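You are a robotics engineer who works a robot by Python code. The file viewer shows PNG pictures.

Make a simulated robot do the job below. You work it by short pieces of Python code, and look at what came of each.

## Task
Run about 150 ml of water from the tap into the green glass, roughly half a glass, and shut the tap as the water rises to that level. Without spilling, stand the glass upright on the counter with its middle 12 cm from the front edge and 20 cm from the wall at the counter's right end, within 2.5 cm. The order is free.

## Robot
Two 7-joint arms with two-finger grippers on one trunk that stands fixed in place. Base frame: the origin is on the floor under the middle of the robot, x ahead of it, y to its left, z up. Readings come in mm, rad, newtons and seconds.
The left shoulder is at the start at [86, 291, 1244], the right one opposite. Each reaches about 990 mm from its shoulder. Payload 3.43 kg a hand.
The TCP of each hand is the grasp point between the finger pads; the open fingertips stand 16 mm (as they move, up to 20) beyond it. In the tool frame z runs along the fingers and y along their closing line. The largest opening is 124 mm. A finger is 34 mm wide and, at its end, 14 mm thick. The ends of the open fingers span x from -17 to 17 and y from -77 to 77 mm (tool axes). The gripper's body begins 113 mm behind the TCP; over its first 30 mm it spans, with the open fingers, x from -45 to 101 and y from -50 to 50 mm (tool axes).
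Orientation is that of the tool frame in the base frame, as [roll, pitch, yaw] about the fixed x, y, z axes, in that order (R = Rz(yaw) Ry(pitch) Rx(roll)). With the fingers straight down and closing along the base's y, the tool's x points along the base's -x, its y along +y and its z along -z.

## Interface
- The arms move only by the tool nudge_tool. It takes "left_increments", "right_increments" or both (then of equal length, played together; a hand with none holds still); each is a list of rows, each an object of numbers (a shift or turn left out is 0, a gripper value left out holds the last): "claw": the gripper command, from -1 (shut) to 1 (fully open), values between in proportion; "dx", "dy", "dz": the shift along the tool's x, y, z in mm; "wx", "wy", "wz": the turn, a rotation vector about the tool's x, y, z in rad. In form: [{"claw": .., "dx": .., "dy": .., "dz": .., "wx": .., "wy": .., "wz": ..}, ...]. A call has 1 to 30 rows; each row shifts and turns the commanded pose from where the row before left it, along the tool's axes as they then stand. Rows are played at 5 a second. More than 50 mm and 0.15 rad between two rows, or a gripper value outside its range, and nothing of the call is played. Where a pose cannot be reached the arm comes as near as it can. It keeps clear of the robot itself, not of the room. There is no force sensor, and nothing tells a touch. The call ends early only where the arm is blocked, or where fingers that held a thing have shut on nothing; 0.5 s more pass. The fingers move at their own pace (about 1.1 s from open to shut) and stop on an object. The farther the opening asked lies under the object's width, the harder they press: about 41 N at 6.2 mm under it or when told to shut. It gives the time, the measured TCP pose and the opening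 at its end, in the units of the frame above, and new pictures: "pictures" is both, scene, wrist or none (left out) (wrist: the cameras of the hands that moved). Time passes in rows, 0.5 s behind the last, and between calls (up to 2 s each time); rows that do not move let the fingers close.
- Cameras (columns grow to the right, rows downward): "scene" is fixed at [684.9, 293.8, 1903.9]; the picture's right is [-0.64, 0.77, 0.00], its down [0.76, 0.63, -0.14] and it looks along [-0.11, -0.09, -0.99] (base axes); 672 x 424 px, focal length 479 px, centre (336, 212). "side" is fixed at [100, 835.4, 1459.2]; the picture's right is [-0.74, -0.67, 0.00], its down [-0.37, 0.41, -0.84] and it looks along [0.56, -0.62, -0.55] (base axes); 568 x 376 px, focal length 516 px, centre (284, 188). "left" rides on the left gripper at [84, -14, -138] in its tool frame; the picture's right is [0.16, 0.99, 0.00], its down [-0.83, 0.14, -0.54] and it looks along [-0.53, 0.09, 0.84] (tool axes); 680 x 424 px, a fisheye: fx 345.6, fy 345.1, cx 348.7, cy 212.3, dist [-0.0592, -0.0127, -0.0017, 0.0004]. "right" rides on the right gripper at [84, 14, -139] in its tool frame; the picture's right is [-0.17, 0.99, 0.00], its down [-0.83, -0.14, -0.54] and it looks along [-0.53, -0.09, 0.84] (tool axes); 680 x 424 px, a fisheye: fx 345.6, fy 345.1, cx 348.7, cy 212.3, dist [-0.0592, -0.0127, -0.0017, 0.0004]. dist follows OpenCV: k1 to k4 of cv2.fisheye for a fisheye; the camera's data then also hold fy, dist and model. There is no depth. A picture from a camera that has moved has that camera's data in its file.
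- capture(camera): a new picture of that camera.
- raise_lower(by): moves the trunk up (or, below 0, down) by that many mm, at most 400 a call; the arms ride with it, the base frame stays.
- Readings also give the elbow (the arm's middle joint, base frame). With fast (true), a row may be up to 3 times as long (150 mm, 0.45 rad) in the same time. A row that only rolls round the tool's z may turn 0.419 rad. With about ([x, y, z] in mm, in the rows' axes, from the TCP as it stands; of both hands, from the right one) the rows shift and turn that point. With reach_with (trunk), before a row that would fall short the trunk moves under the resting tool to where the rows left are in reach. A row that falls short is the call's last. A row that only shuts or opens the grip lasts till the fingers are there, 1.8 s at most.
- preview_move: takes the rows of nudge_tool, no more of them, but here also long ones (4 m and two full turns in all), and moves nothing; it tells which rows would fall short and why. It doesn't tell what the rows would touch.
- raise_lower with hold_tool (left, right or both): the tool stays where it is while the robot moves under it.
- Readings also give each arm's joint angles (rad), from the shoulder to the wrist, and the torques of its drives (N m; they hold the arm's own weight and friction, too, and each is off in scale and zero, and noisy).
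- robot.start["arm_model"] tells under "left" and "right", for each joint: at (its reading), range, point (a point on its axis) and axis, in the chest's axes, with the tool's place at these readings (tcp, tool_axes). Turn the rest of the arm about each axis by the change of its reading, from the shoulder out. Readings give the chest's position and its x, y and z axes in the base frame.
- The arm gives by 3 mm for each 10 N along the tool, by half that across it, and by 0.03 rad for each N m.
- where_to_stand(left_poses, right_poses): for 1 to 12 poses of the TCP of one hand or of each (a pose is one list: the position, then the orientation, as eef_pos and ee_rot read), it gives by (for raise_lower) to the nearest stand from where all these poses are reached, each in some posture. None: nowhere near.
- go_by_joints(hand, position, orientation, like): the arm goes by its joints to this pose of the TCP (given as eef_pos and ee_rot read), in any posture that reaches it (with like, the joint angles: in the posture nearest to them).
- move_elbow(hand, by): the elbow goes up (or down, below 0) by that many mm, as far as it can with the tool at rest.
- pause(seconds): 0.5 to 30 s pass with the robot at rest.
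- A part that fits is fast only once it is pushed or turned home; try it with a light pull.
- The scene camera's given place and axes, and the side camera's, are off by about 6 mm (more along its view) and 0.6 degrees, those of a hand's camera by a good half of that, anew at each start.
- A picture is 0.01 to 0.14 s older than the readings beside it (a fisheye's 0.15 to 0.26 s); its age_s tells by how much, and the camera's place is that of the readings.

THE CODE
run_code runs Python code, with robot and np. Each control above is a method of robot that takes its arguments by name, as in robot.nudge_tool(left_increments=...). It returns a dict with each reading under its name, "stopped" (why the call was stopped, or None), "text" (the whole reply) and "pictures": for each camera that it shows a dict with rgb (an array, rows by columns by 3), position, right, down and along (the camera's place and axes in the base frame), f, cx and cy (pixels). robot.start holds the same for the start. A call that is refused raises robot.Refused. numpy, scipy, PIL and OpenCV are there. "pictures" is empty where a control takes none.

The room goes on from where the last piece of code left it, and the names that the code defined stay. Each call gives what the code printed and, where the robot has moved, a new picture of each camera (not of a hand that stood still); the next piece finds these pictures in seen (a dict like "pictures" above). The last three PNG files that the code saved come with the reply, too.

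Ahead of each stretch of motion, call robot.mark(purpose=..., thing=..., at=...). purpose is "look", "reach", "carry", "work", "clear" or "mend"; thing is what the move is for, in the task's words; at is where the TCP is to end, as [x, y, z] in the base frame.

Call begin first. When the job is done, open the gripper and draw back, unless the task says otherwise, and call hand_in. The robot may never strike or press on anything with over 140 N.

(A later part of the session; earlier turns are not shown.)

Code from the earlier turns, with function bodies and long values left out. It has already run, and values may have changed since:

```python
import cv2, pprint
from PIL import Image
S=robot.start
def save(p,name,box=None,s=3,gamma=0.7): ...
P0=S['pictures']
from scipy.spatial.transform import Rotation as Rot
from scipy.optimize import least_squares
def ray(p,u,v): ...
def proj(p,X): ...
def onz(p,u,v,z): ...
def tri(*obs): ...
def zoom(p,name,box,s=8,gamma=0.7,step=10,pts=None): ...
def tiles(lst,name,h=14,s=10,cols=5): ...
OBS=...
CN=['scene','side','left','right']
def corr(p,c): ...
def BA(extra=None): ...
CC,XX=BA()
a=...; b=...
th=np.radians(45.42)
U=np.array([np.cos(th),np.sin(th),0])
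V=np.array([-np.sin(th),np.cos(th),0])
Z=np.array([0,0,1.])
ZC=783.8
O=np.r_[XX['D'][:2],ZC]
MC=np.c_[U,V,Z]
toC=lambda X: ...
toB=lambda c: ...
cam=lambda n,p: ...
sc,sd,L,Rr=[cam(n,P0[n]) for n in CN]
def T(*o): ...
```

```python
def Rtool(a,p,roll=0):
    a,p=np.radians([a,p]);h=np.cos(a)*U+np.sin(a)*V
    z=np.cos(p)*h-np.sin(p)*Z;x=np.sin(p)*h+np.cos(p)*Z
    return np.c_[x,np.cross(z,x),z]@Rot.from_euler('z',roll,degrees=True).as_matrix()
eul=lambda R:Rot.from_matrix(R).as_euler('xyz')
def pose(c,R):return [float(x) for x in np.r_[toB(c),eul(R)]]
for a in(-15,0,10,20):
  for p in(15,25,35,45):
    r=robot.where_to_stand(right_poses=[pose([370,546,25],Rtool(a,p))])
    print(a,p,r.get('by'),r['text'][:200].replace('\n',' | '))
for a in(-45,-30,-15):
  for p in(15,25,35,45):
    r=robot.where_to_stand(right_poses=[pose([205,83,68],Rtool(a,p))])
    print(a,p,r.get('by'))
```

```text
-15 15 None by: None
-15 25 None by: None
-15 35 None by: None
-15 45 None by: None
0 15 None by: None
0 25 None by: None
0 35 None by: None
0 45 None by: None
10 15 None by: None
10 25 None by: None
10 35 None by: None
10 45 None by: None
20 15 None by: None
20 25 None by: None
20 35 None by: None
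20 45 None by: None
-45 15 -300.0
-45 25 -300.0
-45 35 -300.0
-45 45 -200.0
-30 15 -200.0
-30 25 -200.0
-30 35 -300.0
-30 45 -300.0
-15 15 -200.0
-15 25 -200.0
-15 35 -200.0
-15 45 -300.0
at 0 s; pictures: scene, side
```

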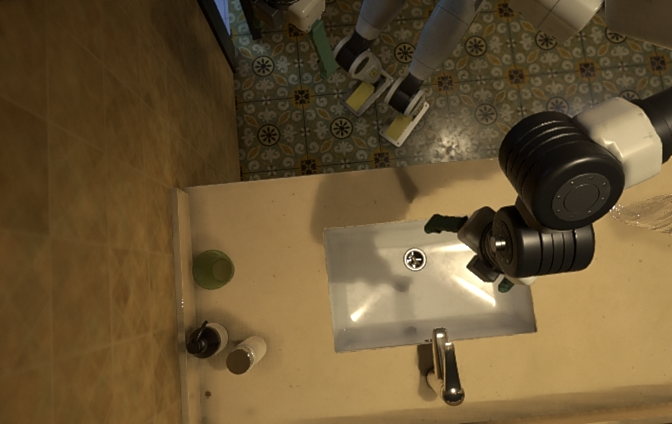

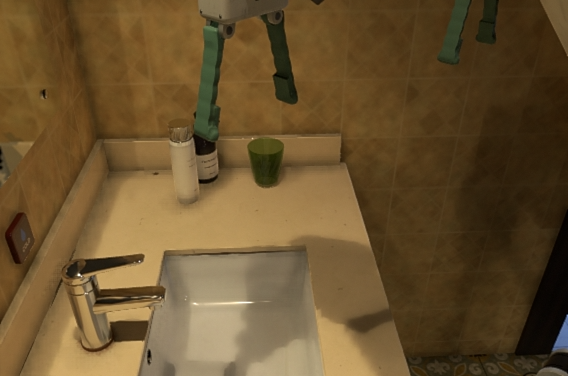

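```python
import time
t=time.time()
def wts(**k): return robot.where_to_stand(**k).get('by')
for z,ps in((25,(0,15,30)),(165,(-15,0,15,30))):
 for a in(0,15,30,45):
  for p in ps:
    print('R',z,a,p,[(u,wts(right_poses=[pose([u,546,z],Rtool(a,p))])) for u in(250,300,340,370,400)])
print(time.time()-t)
for a in(-90,-75,-60,-45,-30):
    print('L glass',a,[(p,wts(left_poses=[pose([205,83,68],Rtool(a,p))])) for p in(15,30,45,60,75,90)])
print(time.time()-t)
```

```text
code7:8: UserWarning: Gimbal lock detected. Setting third angle to zero since it is not possible to uniquely determine all angles.
  print('R',z,a,p,[(u,wts(right_poses=[pose([u,546,z],Rtool(a,p))])) for u in(250,300,340,370,400)])
R 25 0 0 [(250, None), (300, None), (340, None), (370, None), (400, None)]
R 25 0 15 [(250, None), (300, None), (340, None), (370, None), (400, None)]
R 25 0 30 [(250, None), (300, None), (340, None), (370, None), (400, None)]
R 25 15 0 [(250, -200.0), (300, None), (340, None), (370, None), (400, None)]
R 25 15 15 [(250, None), (300, None), (340, None), (370, None), (400, None)]
R 25 15 30 [(250, None), (300, None), (340, None), (370, None), (400, None)]
R 25 30 0 [(250, -300.0), (300, None), (340, None), (370, None), (400, None)]
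R 25 30 15 [(250, -200.0), (300, None), (340, None), (370, None), (400, None)]
R 25 30 30 [(250, None), (300, None), (340, None), (370, None), (400, None)]
R 25 45 0 [(250, -300.0), (300, None), (340, None), (370, None), (400, None)]
R 25 45 15 [(250, -200.0), (300, None), (340, None), (370, None), (400, None)]
R 25 45 30 [(250, None), (300, None), (340, None), (370, None), (400, None)]
R 165 0 -15 [(250, None), (300, None), (340, None), (370, None), (400, None)]
R 165 0 0 [(250, None), (300, None), (340, None), (370, None), (400, None)]
R 165 0 15 [(250, None), (300, None), (340, None), (370, None), (400, None)]
R 165 0 30 [(250, None), (300, None), (340, None), (370, None), (400, None)]
R 165 15 -15 [(250, None), (300, None), (340, None), (370, None), (400, None)]
R 165 15 0 [(250, -100.0), (300, None), (340, None), (370, None), (400, None)]
R 165 15 15 [(250, 0.0), (300, None), (340, None), (370, None), (400, None)]
R 165 15 30 [(250, None), (300, None), (340, None), (370, None), (400, None)]
R 165 30 -15 [(250, None), (300, None), (340, None), (370, None), (400, None)]
R 165 30 0 [(250, -200.0), (300, None), (340, None), (370, None), (400, None)]
R 165 30 15 [(250, -100.0), (300, None), (340, None), (370, None), (400, None)]
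R 165 30 30 [(250, None), (300, None), (340, None), (370, None), (400, None)]
R 165 45 -15 [(250, -200.0), (300, None), (340, None), (370, None), (400, None)]
R 165 45 0 [(250, -200.0), (300, None), (340, None), (370, None), (400, None)]
R 165 45 15 [(250, None), (300, None), (340, None), (370, None), (400, None)]
R 165 45 30 [(250, None), (300, None), (340, None), (370, None), (400, None)]
9.787306070327759
L glass -90 [(15, -200.0), (30, -200.0), (45, -200.0), (60, -300.0), (75, -300.0), (90, None)]
L glass -75 [(15, -100.0), (30, -100.0), (45, -200.0), (60, -300.0), (75, -300.0), (90, None)]
L glass -60 [(15, -100.0), (30, -100.0), (45, -100.0), (60, -300.0), (75, -300.0), (90, None)]
L glass -45 [(15, -100.0), (30, -100.0), (45, -200.0), (60, -300.0), (75, -200.0), (90, None)]
L glass -30 [(15, -200.0), (30, -200.0), (45, -200.0), (60, -300.0), (75, -200.0), (90, None)]
11.717365980148315
at 0 s; pictures: scene, side
```

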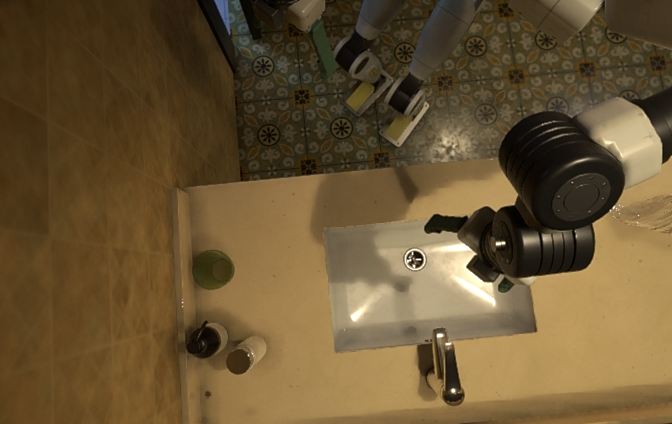

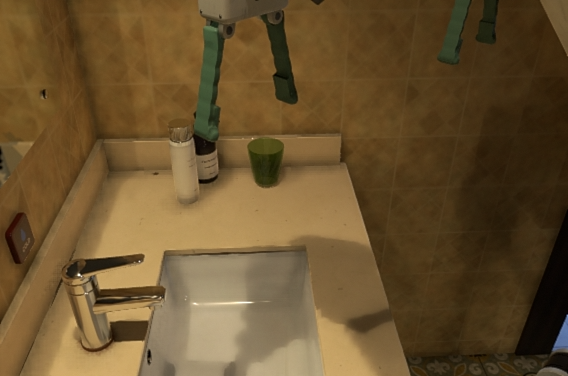

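```python
def avg(n,k=6):
    ps=[robot.capture(camera=n)['pictures'][n] for i in range(k)]
    q=cam(n,ps[-1]);q['rgb']=np.mean([p['rgb'] for p in ps],0);return q
r=robot.capture(camera='scene');print(r['text'])
A0={n:avg(n) for n in CN}
def enh(p,box,s=5,lo=2,hi=98,step=20,pts=None,gray=True):
    im=np.asarray(p['rgb'],float)
    g=im.mean(2,keepdims=True).repeat(3,2) if gray else im
    c=g[box[1]:box[3],box[0]:box[2]];a,b=np.percentile(c,[lo,hi])
    q=dict(p);q['rgb']=np.clip((g-a)/(b-a),0,1)*255
    return zoom(q,None,box,s=s,gamma=1,step=step,pts=pts)
sv=lambda im,n:Image.fromarray(im).save(n)
sv(enh(A0['scene'],(315,205,545,360),s=6,lo=22),'a.png')
sv(enh(A0['left'],(200,0,530,225),s=4,lo=5),'b.png')
sv(enh(A0['side'],(130,240,330,376),s=7),'c.png')
```

```text
taken
at 0 s; pictures: a.png, b.png, c.png
```

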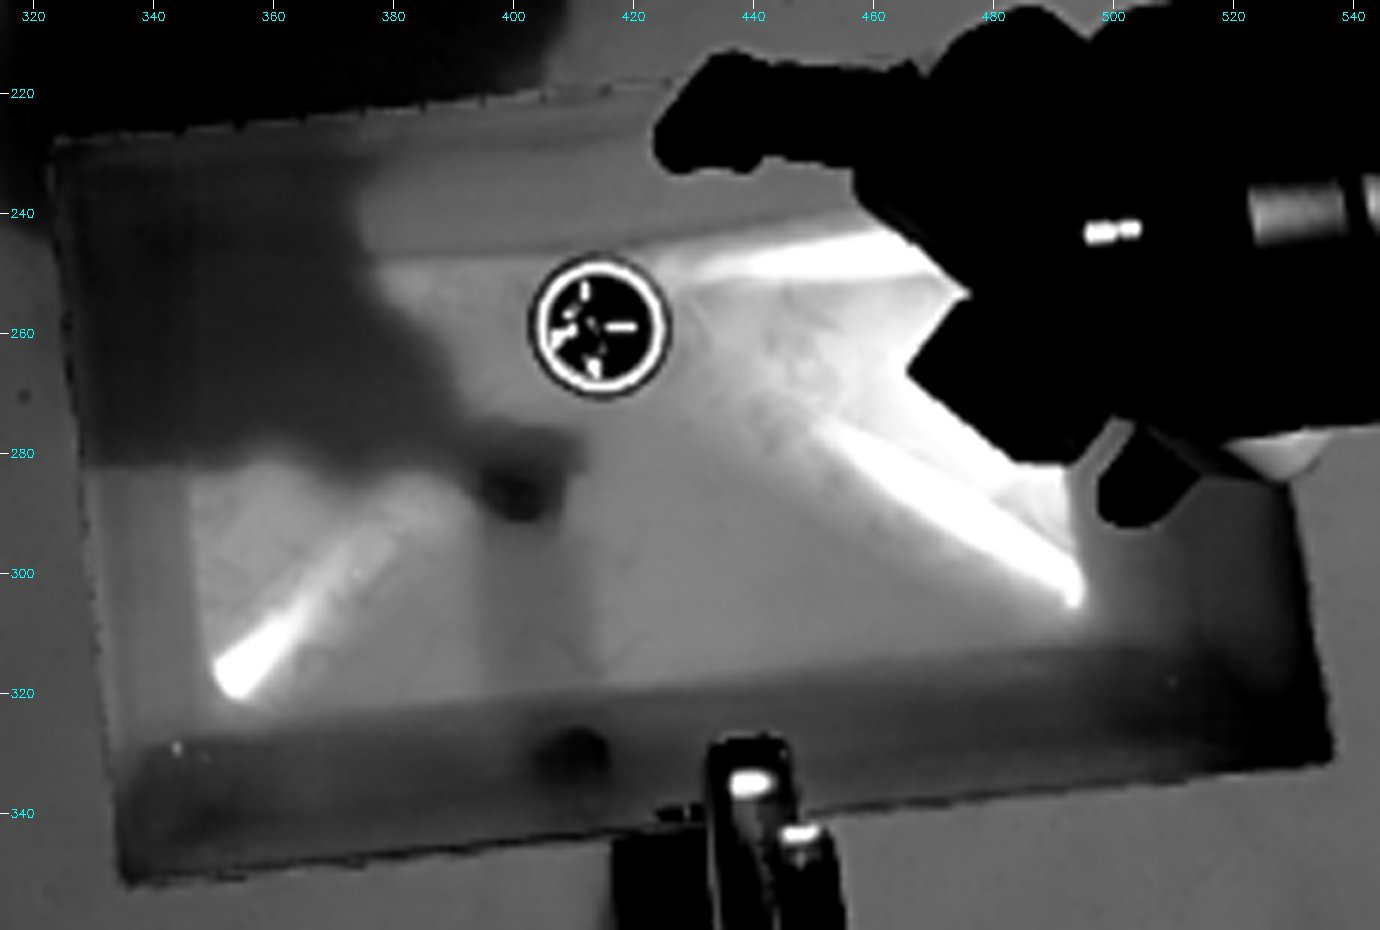

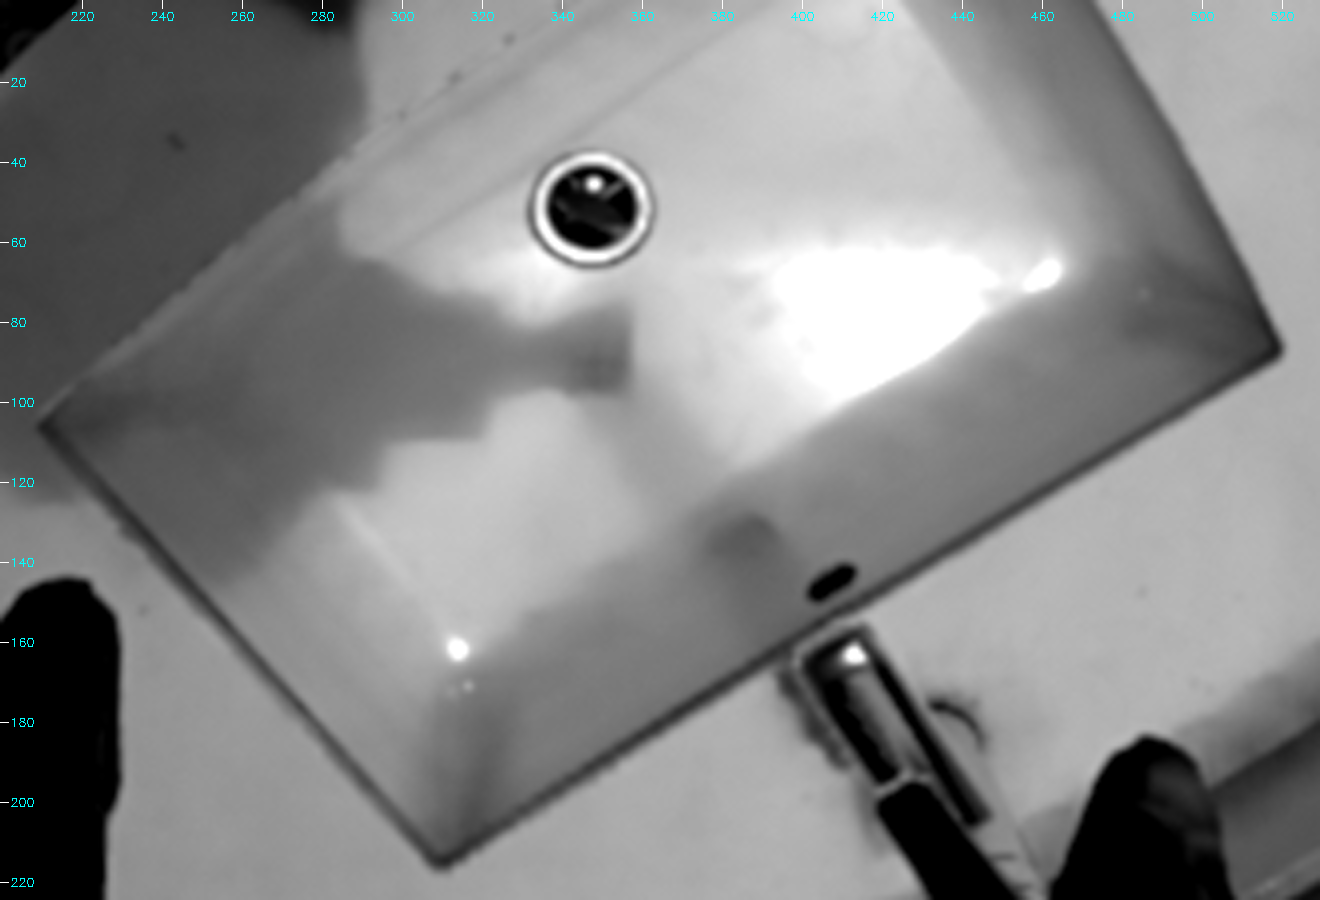

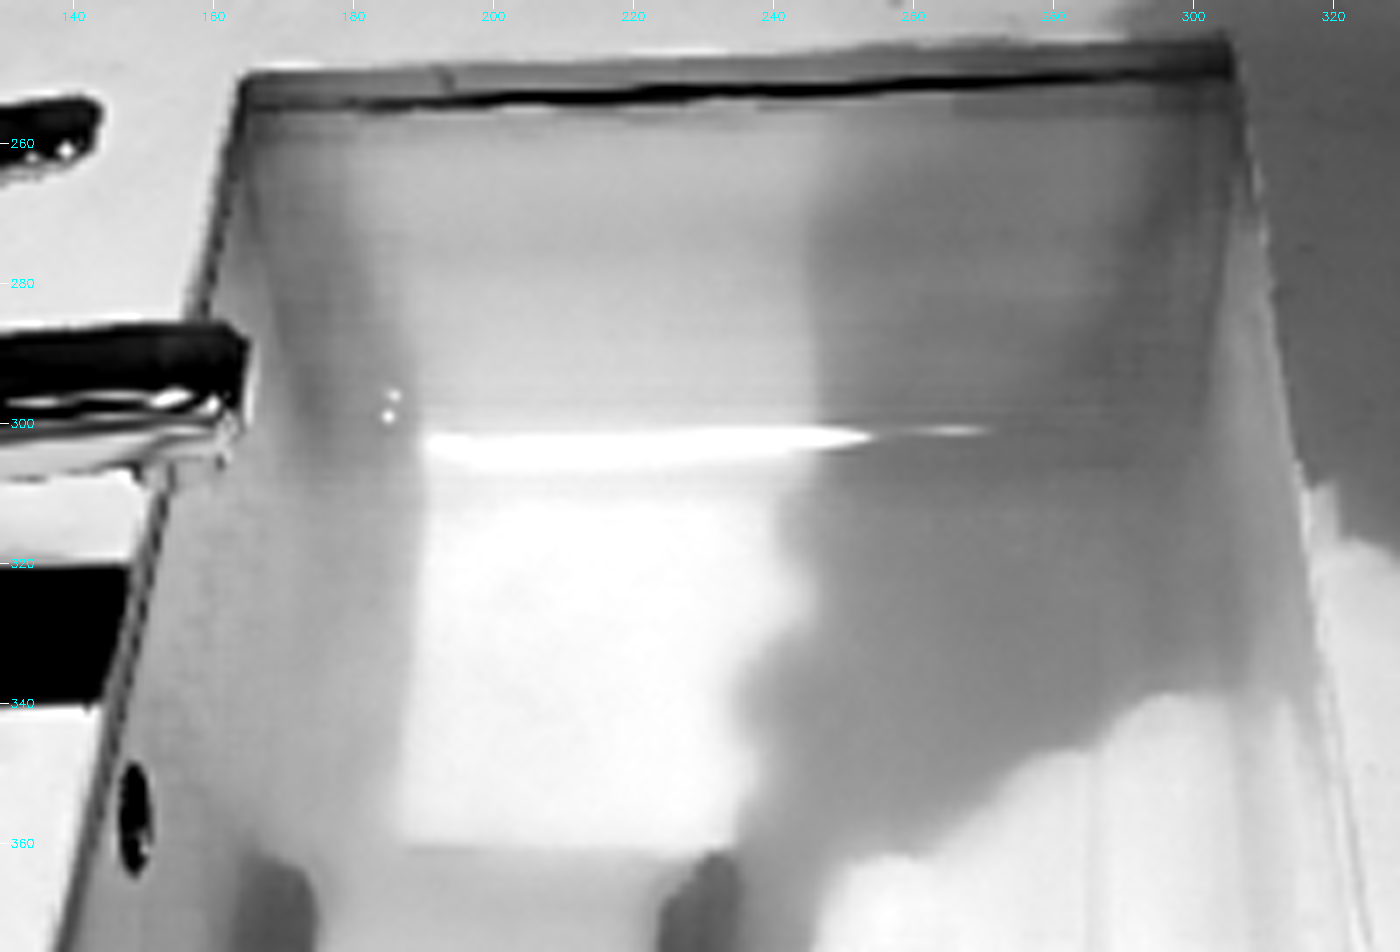

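```python
print(T((sc,394.5,321),(L,361,131),(sd,187,360.5)),T((sc,394.5,321),(sd,187,360.5)))
print(T((sc,414.5,319.5),(L,383,117)))
print(T((sc,393,286),(L,342,97),(sd,229,362)))
print(T((sc,372.5,286),(L,319,109),(sd,235.5,341)))
print(T((sc,360,279),(L,296,111),(sd,246,323)))
print(T((sc,392,274),(L,333,81),(sd,250,362)))
print(T((sc,411,326),(L,387,127),(sd,174.5,371)))
print(T((sc,403,331),(L,376,136),(sd,168,361)))
sv(enh(A0['right'],(470,0,670,240),s=5,lo=45),'a.png')
pts=[toB([u,546,z]) for u in range(360,530,10) for z in range(50,190,10)]
sv(enh(A0['side'],(50,240,180,360),s=9,gray=False,lo=0,hi=100,step=10,pts=pts),'b.png')
sv(enh(A0['side'],(130,275,180,320),s=20,gray=False,lo=0,hi=100,step=5),'c.png')
```

```text
(array([ 372.586,  480.762, -141.46 ]), [2.1, 3.7, 4.1]) (array([ 371.45 ,  482.237, -142.4  ]), [2.6, 2.6])
(array([ 374.963,  533.484, -137.745]), [0.2, 0.2])
(array([ 288.679,  489.801, -141.78 ]), [3.7, 3.3, 0.8])
(array([ 281.006,  436.582, -145.777]), [1.4, 4.4, 3.2])
(array([ 257.567,  402.867, -132.114]), [2.2, 3.4, 1.7])
(array([ 252.521,  492.517, -143.588]), [2.6, 3.2, 3.1])
(array([ 388.106,  524.359, -118.248]), [4.5, 6.2, 3.4])
(array([ 398.411,  498.929, -121.989]), [0.6, 2.4, 1.9])
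at 0 s; pictures: a.png, b.png, c.png
```

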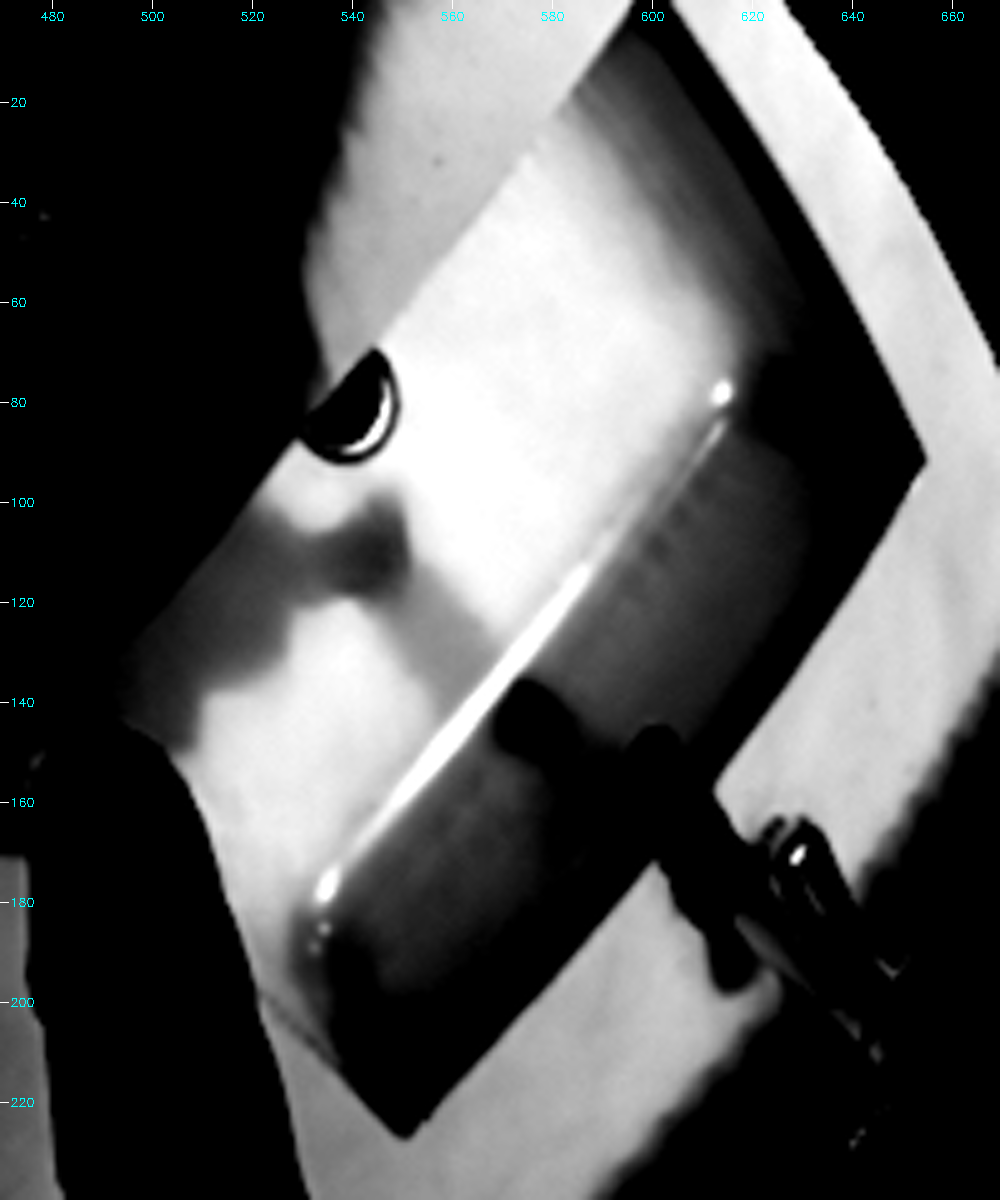

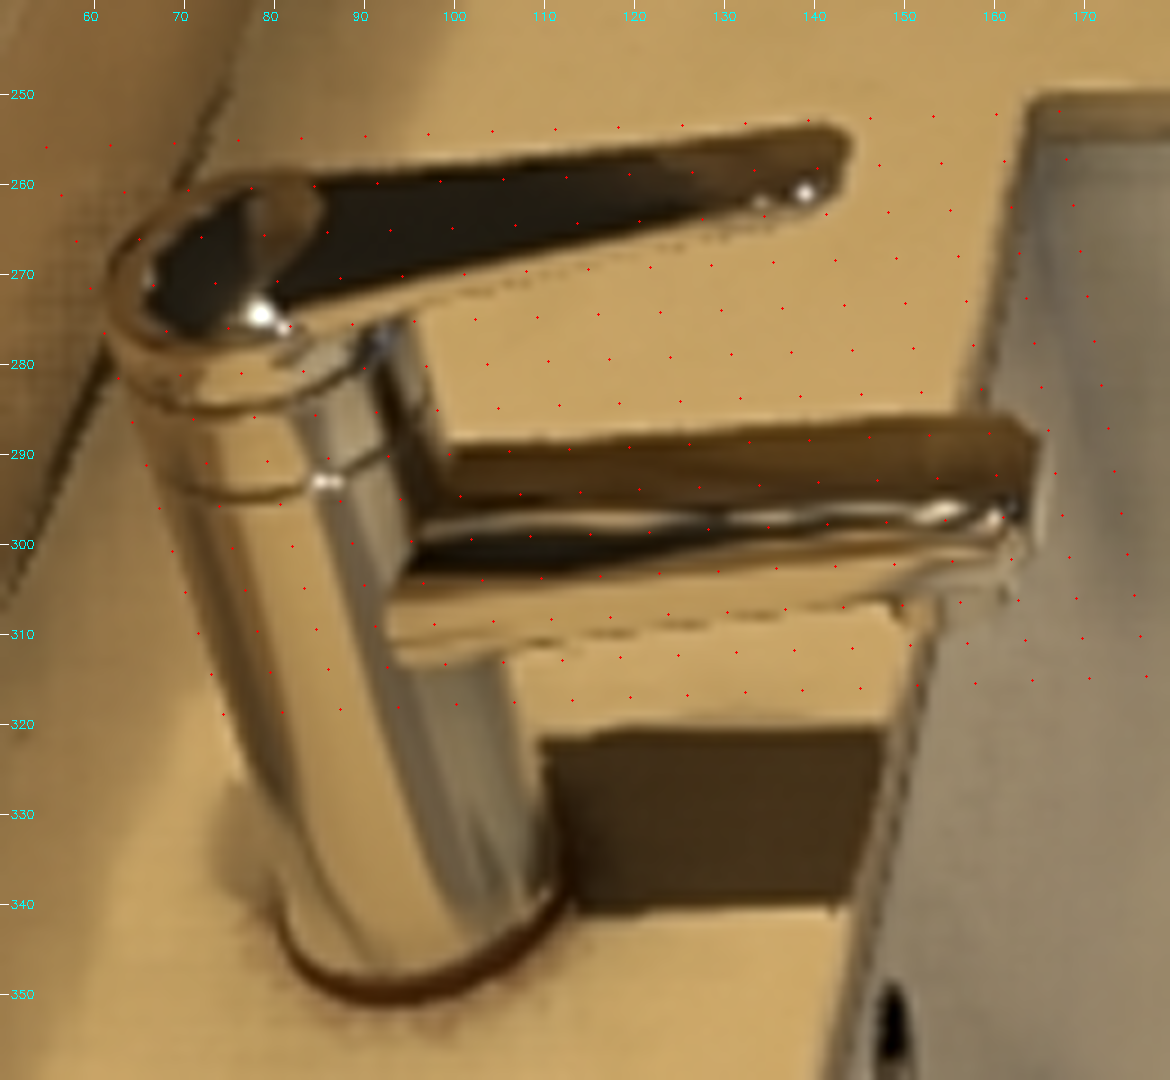

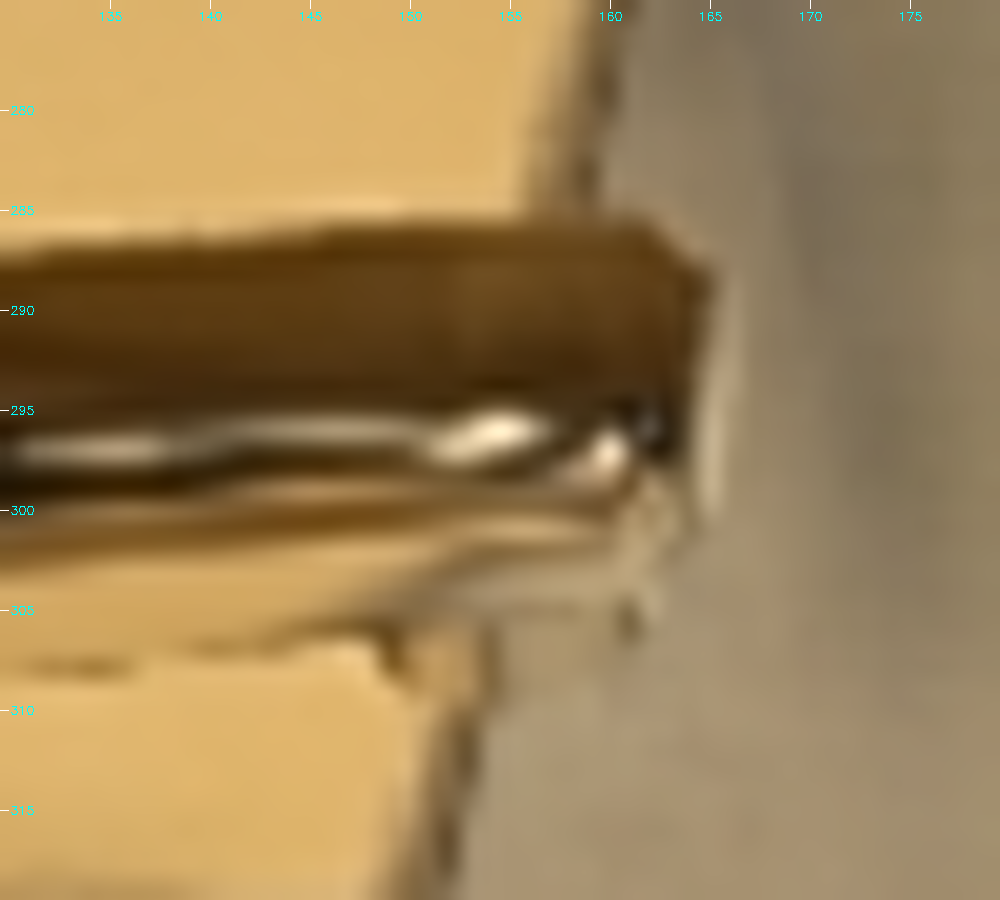

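```python
def onC(p,u,v,ax,val):
    o,d=ray(p,u,v);o=toC(o);d=d@MC;return o+d*(val-o[ax])/d[ax]
for uv in[(148.3,306),(161.8,305),(155,310.5),(165,293),(143.5,257),(77.5,268.5)]:print(uv,onC(sd,*uv,1,546))
print('floor',T((sc,394.5,321),(L,361,131),(sd,187,360.5),(Rr,558,141)))
print(T((sc,414.5,319.5),(L,383,117),(Rr,572,127)))
print(T((sc,393,286),(L,342,97),(sd,229,362),(Rr,542,119.5)))
print(T((sc,372.5,286),(L,319,109),(sd,235.5,341),(Rr,525,133)))
print('tip',T((sc,410.5,325.7),(L,384,127.5),(sd,175,372),(Rr,570,138)))
for n,p in zip(CN,(sc,sd,L,Rr)):print(n,toC(p['position']))
# spout shadow on counter
for uv in[(416.8,345),(418,368)]:print(onC(sc,*uv,2,0))
for uv in[(120,320.7),(147,320.3),(115,340.8),(143,340.3)]:print(onC(sd,*uv,2,0))
def ortho(p,z,ur=(150,430),vr=(330,780),s=2):
    uu,vv=np.meshgrid(np.arange(ur[1],ur[0],-1/s),np.arange(vr[1],vr[0],-1/s),indexing='ij')
    zz=z(uu,vv) if callable(z) else np.full(uu.shape,z)
    q=proj(p,toB(np.c_[uu.ravel(),vv.ravel(),zz.ravel()])).astype(np.float32).reshape(*uu.shape,2)
    return cv2.remap(np.asarray(p['rgb'],np.float32),q[...,0],q[...,1],cv2.INTER_CUBIC)
def nrm(im,lo=10,hi=95):
    g=im.mean(2);a,b=np.percentile(g[g>40],[lo,hi]);return (np.clip((g-a)/(b-a),0,1)*255).astype(np.uint8)
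ims=[nrm(ortho(A0[n],-142),3) for n in CN]
sv(np.vstack([np.hstack(ims[:2]),np.hstack(ims[2:])]),'a.png')
```

```text
(148.3, 306) [401.96  546.     71.705]
(161.8, 305) [380.947 546.     72.69 ]
(155, 310.5) [392.972 546.     61.189]
(165, 293) [372.923 546.     98.206]
(143.5, 257) [395.084 546.    171.974]
(77.5, 268.5) [493.162 546.    154.489]
floor (array([ 371.85 ,  482.885, -138.172]), [2.0, 4.8, 4.1, 3.7])
(array([ 372.999,  535.838, -130.715]), [3.6, 1.9, 5.2])
(array([ 289.078,  490.467, -138.043]), [4.5, 2.2, 2.5, 2.6])
(array([ 281.478,  436.432, -144.014]), [1.9, 3.6, 4.2, 2.5])
tip (array([ 388.307,  519.697, -127.303]), [0.3, 4.9, 3.0, 3.0])
scene [ 252.359  338.863 1120.928]
side [ 227.989 1131.138  671.088]
left [163.383 593.561 542.802]
right [-177.914  383.44   543.773]
[418.568 510.47    0.   ]
[468.983 506.871   0.   ]
[465.294 507.356   0.   ]
[419.789 509.015   0.   ]
[464.687 550.251   0.   ]
[419.45  551.776   0.   ]
at 0 s; pictures: a.png
```

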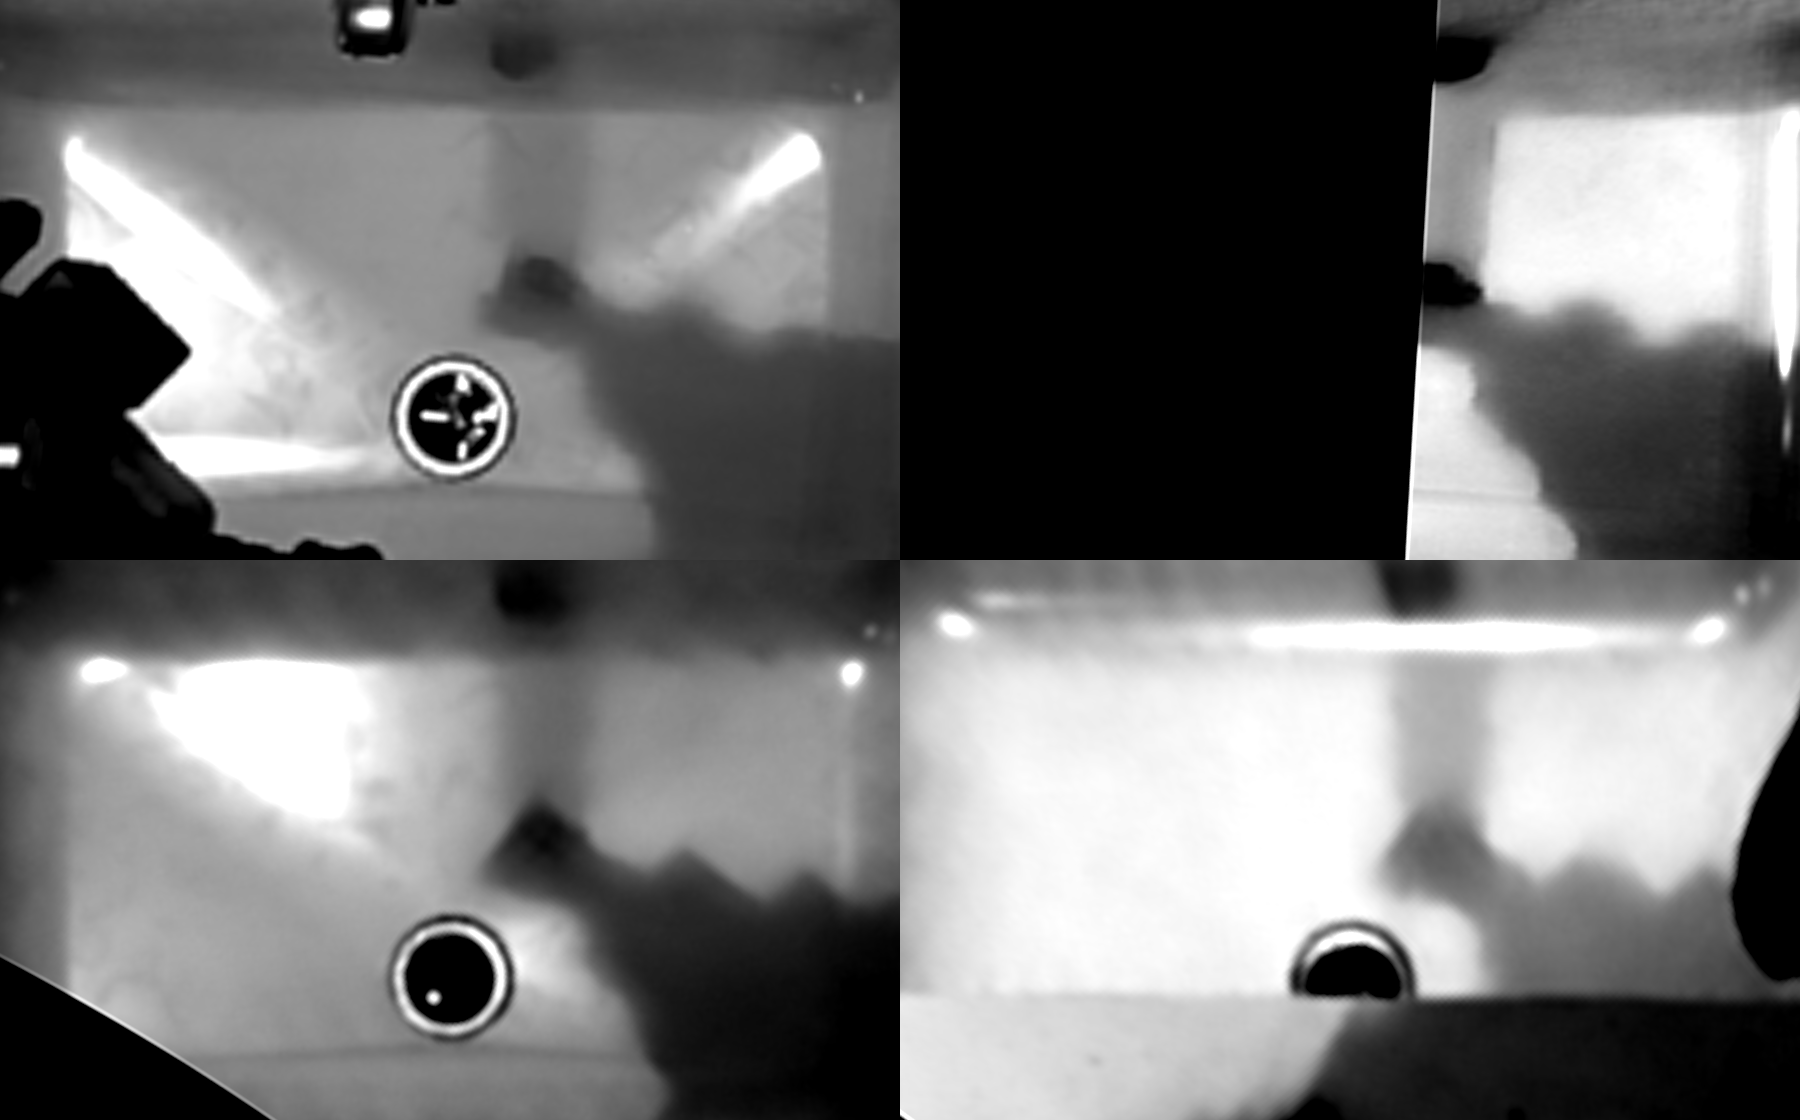

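```python
def Rm(r,h): return Rot.from_euler('xyz',r[h+'_ee_rot']).as_matrix()
def onT(p,r,h,u,v,ax,val):
    o,d=ray(p,u,v);R=Rm(r,h);o=(o-r[h+'_eef_pos'])@R;d=d@R;return o+d*(val-o[ax])/d[ax]
for uv in[(229,155),(211,191),(225,191),(225,237),(212,237),(200,381),(180,237)]:print(uv,onT(L,S,'left',*uv,0,17))
for uv in[(483,195),(482,228),(498,235),(515,393)]:print(uv,onT(L,S,'left',*uv,0,17))
sv(enh(A0['left'],(140,130,560,424),s=3,gray=False,lo=0,hi=40),'a.png')
sv(enh(A0['side'],(180,0,320,150),s=7,gray=False,lo=0,hi=100,step=10),'b.png')
for z in(25,-40):
 for a in(20,28,36):
  for p in(8,15,22):
    print(z,a,p,[(u,wts(right_poses=[pose([u,505,z],Rtool(a,p))])) for u in(270,280,290,300,310,320)])
```

```text
(229, 155) [ 17.    -57.358  -0.184]
(211, 191) [ 17.    -54.572 -32.75 ]
(225, 191) [ 17.    -49.283 -31.45 ]
(225, 237) [ 17.    -41.253 -58.019]
(212, 237) [ 17.    -45.293 -59.015]
(200, 381) [  17.     -34.735 -107.403]
(180, 237) [ 17.    -55.496 -61.599]
(483, 195) [17.    63.043 -3.013]
(482, 228) [ 17.     51.332 -32.884]
(498, 235) [ 17.     57.751 -36.465]
(515, 393) [  17.      38.214 -106.737]
25 20 8 [(270, -300.0), (280, -300.0), (290, -200.0), (300, -200.0), (310, None), (320, None)]
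25 20 15 [(270, -200.0), (280, -200.0), (290, None), (300, None), (310, None), (320, None)]
25 20 22 [(270, -200.0), (280, None), (290, None), (300, None), (310, None), (320, None)]
25 28 8 [(270, -300.0), (280, -300.0), (290, -200.0), (300, -200.0), (310, None), (320, None)]
25 28 15 [(270, -200.0), (280, -200.0), (290, -200.0), (300, None), (310, None), (320, None)]
25 28 22 [(270, -200.0), (280, None), (290, None), (300, None), (310, None), (320, None)]
25 36 8 [(270, -300.0), (280, -300.0), (290, -200.0), (300, None), (310, None), (320, None)]
25 36 15 [(270, -200.0), (280, -200.0), (290, None), (300, None), (310, None), (320, None)]
25 36 22 [(270, None), (280, None), (290, None), (300, None), (310, None), (320, None)]
-40 20 8 [(270, -300.0), (280, -300.0), (290, -300.0), (300, None), (310, None), (320, None)]
-40 20 15 [(270, -300.0), (280, -300.0), (290, None), (300, None), (310, None), (320, None)]
-40 20 22 [(270, None), (280, None), (290, None), (300, None), (310, None), (320, None)]
-40 28 8 [(270, -400.0), (280, -300.0), (290, -300.0), (300, -300.0), (310, None), (320, None)]
-40 28 15 [(270, -300.0), (280, -300.0), (290, -200.0), (300, None), (310, None), (320, None)]
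-40 28 22 [(270, -200.0), (280, None), (290, None), (300, None), (310, None), (320, None)]
-40 36 8 [(270, -400.0), (280, -300.0), (290, -300.0), (300, None), (310, None), (320, None)]
-40 36 15 [(270, -300.0), (280, -300.0), (290, None), (300, None), (310, None), (320, None)]
-40 36 22 [(270, -200.0), (280, None), (290, None), (300, None), (310, None), (320, None)]
at 0 s; pictures: scene, side, a.png, b.png
```

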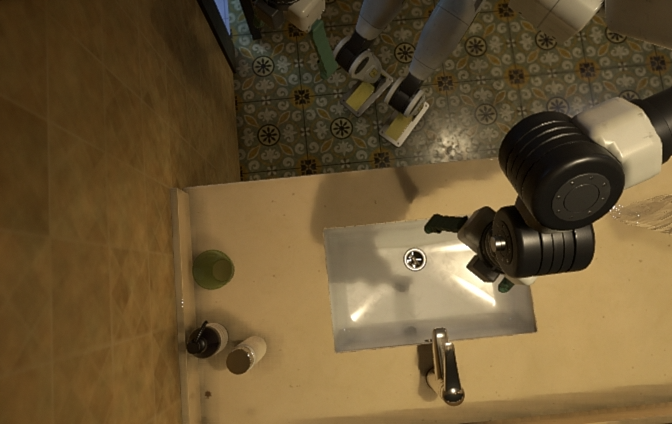

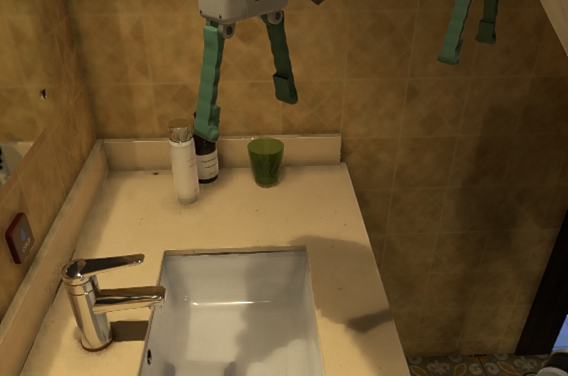

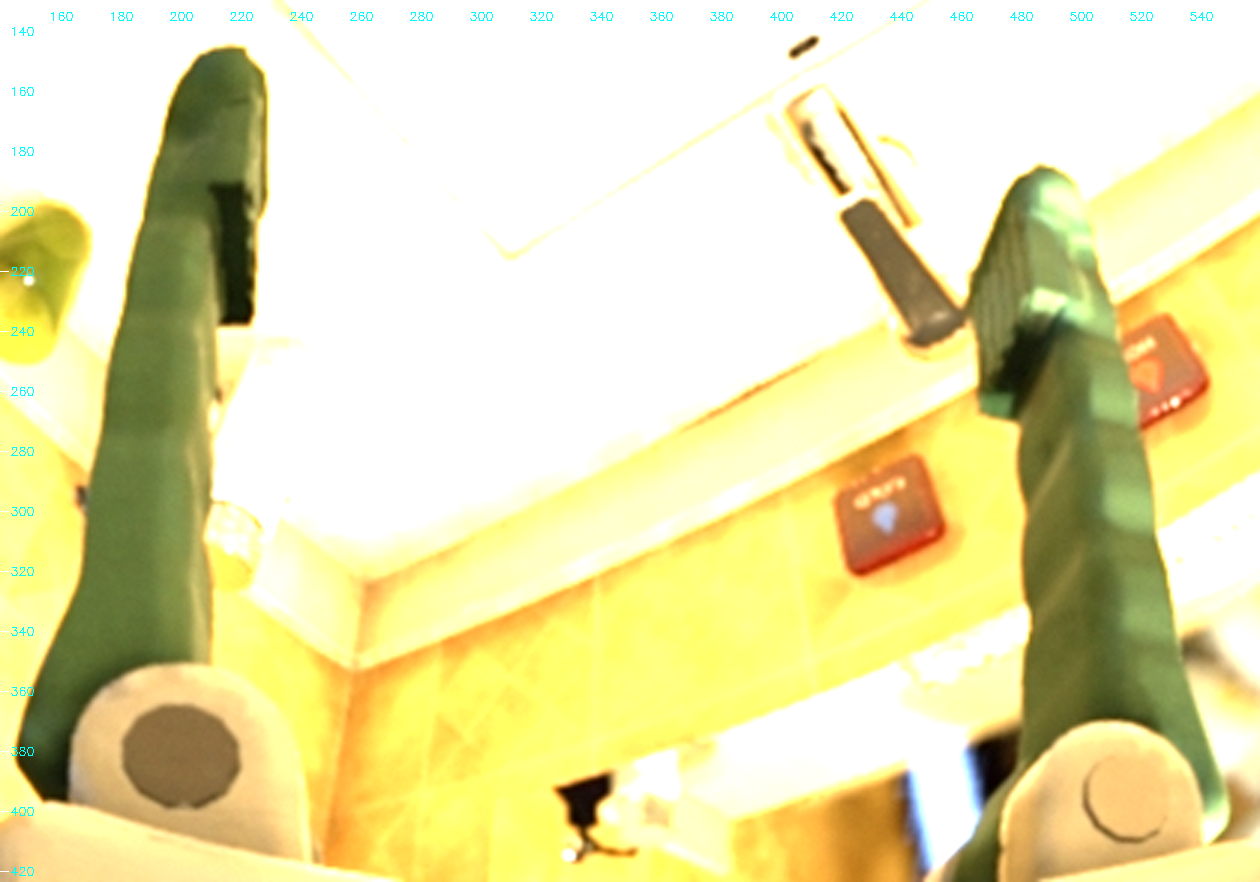

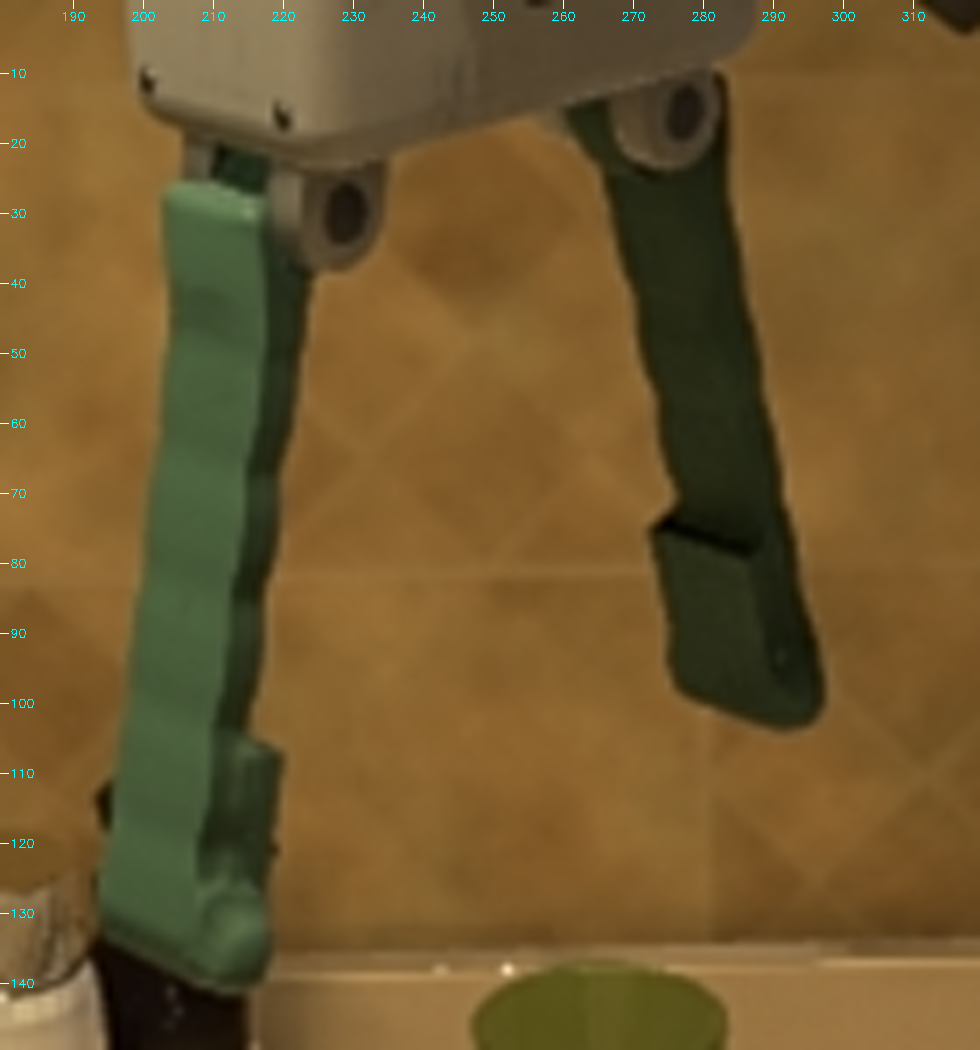

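```python
from scipy.spatial.transform import Slerp, RotationSpline
from scipy.interpolate import CubicSpline, PchipInterpolator
import warnings;warnings.filterwarnings('ignore')
AM=S['arm_model']
def fk(h,q,st):
    m=AM[h];R=np.eye(3);t=np.zeros(3);pts=[]
    for i in range(7):
        p=np.array(m['point'][i]);pts.append(R@p+t)
        Ri=Rot.from_rotvec(np.array(m['axis'][i])*(q[i]-m['at'][i])).as_matrix()
        t=R@(p-Ri@p)+t;R=R@Ri
    C=np.array(st['chest axes']).T;c=np.array(st['chest position'])
    return C@(R@np.array(m['tcp'])+t)+c,C@R@np.array(m['tool_axes']).T,np.array(pts)@C.T+c
print(fk('left',S['left_joint angles'],S)[:2])
def ik(h,p,R,q0,st,w=3):
    rg=np.array(AM[h]['range'])
    def f(q):
        a,b,_=fk(h,q,st);return np.r_[a-p,300*Rot.from_matrix(b@R.T).as_rotvec(),w*(q-q0)]
    s=least_squares(f,np.clip(q0,rg[:,0]+.031,rg[:,1]-.031),bounds=(rg[:,0]+.03,rg[:,1]-.03))
    return s.x,np.linalg.norm(s.fun[:6])
def rows_from(p0,R0,ps,Rs,claw=None):
    rows=[]
    for i,(p,R) in enumerate(zip(ps,Rs)):
        d=R0.T@(p-p0);w=Rot.from_matrix(R0.T@R).as_rotvec()
        r=dict(zip(['dx','dy','dz','wx','wy','wz'],map(float,np.r_[d,w])))
        if claw is not None and claw[i] is not None:r['claw']=float(claw[i])
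        rows.append(r);p0,R0=p,R
    return rows
def path(p0,R0,wps,vmax=42,wmax=.13,ease=True,n=None):
    P=np.array([p0]+[w[0] for w in wps]);Rs=Rot.from_matrix([R0]+[w[1] for w in wps])
    d=np.maximum(np.linalg.norm(np.diff(P,axis=0),axis=1)/vmax,(Rs[:-1].inv()*Rs[1:]).magnitude()/wmax)+1e-6
    s=np.r_[0,np.cumsum(d)]
    fp=PchipInterpolator(s,toC(P));fr=Slerp(s,Rs)
    ss=np.linspace(0,s[-1],400);pp=fp(ss);rr=fr(ss)
    l=np.r_[0,np.cumsum(np.maximum(np.linalg.norm(np.diff(pp,axis=0),axis=1)/vmax,(rr[:-1].inv()*rr[1:]).magnitude()/wmax)+1e-9)]
    def wt(n):
        i=np.arange(n);return np.minimum(1,np.minimum((i+1)/2.5,(n-i)/3.)) if ease else np.ones(n)
    if n is None:
        n=1
        while wt(n).sum()<l[-1]:n+=1
    w=wt(n);t=np.clip(np.interp(np.cumsum(w)/w.sum()*l[-1],l,ss),0,s[-1])
    return toB(fp(t)),fr(t).as_matrix()
for p in(30,35,40,45):
    print(p,wts(left_poses=[pose([207,79,63],Rtool(-60,p)),pose([120,200,63],Rtool(-60,p)),pose([365,546,-78],Rtool(-20,p)),pose([410,546,165],Rtool(0,p))]))
st=dict(S);st['chest position']=np.array(S['chest position'])-[0,0,200]
p0=np.array(S['left_eef_pos'])-[0,0,200];R0=Rm(S,'left')
print(np.degrees(Rot.from_matrix(R0.T@Rtool(-60,40)).as_rotvec()))
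print(np.degrees(Rot.from_matrix(R0.T@Rtool(134.6,90)).as_rotvec()))
for mid in(35,-145):
    ps,Rs=path(p0,R0,[(toB([180,350,200]),Rtool(mid,90)),(toB([150,180,140]),Rtool(-60,50)),(toB([207,79,63]),Rtool(-60,40))])
    q=np.array(S['left_joint angles'])
    for i,(p,R) in enumerate(zip(ps,Rs)):
        q,e=ik('left',p,R,q,st)
        if i%4==0 or i==len(ps)-1:print(mid,i,q,round(e,1),toC(fk('left',q,st)[2][3]))
```

```text
(array([ 522.095,  424.992, 1188.636]), array([[-1.   , -0.001, -0.002],
       [-0.001,  1.   ,  0.   ],
       [ 0.002,  0.   , -1.   ]]))
30 -100.0
35 -100.0
40 -100.0
45 -100.0
[  70.34     9.011 -150.859]
[-0.034  0.     0.071]
35 0 [ 0.112  2.507  0.545  1.761 -1.268  0.785  2.302] 0.0 [ 93.229 801.578 541.584]
35 4 [-0.062  2.536  0.8    1.67  -1.404  0.734  1.86 ] 0.0 [116.197 757.789 520.957]
35 8 [-0.186  2.536  0.996  1.651 -1.436  0.652  1.444] 20.7 [133.852 735.312 498.512]
35 12 [-0.291  2.536  1.148  1.639 -1.436  0.574  1.012] 46.3 [147.724 718.518 476.788]
35 16 [-0.38   2.536  1.299  1.699 -1.436  0.381  0.637] 63.9 [158.027 706.134 457.576]
35 20 [-0.492  2.536  1.451  1.795 -1.436  0.113  0.279] 62.2 [170.255 692.627 430.497]
35 24 [-0.641  2.536  1.565  1.856 -1.37  -0.149 -0.148] 53.2 [184.54  677.871 389.336]
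35 28 [-0.822  2.536  1.592  1.821 -1.104 -0.383 -0.712] 50.4 [197.042 665.199 332.186]
35 32 [-1.095  2.536  1.624  1.646 -0.693 -0.555 -1.137] 76.0 [201.953 660.263 242.667]
-145 0 [ 0.104  2.505  0.559  1.757 -1.279  0.781  2.402] 0.0 [ 94.973 800.61  540.069]
-145 4 [-0.111  2.536  0.878  1.653 -1.436  0.705  2.94 ] 4.1 [123.371 748.569 512.468]
-145 8 [-0.241  2.536  0.891  1.36  -1.436  0.811  2.972] 121.2 [144.733 726.6   482.609]
-145 12 [-0.404  2.536  0.934  1.059 -1.436  0.938  2.972] 235.6 [166.941 703.094 440.84 ]
-145 16 [-0.692  2.536  1.215  0.709 -1.436  0.973  2.972] 319.0 [191.85  672.807 362.565]
-145 20 [-1.122  2.536  2.284  0.421 -1.436  0.309  2.972] 383.0 [204.165 667.129 253.236]
-145 24 [-1.122  2.536  2.536  0.065 -1.436  0.244  2.972] 440.4 [205.622 672.671 258.904]
-145 28 [-1.122  2.536  2.536  0.065 -1.436  0.263  2.972] 436.1 [205.622 672.671 258.904]
at 0 s; pictures: scene, side
```

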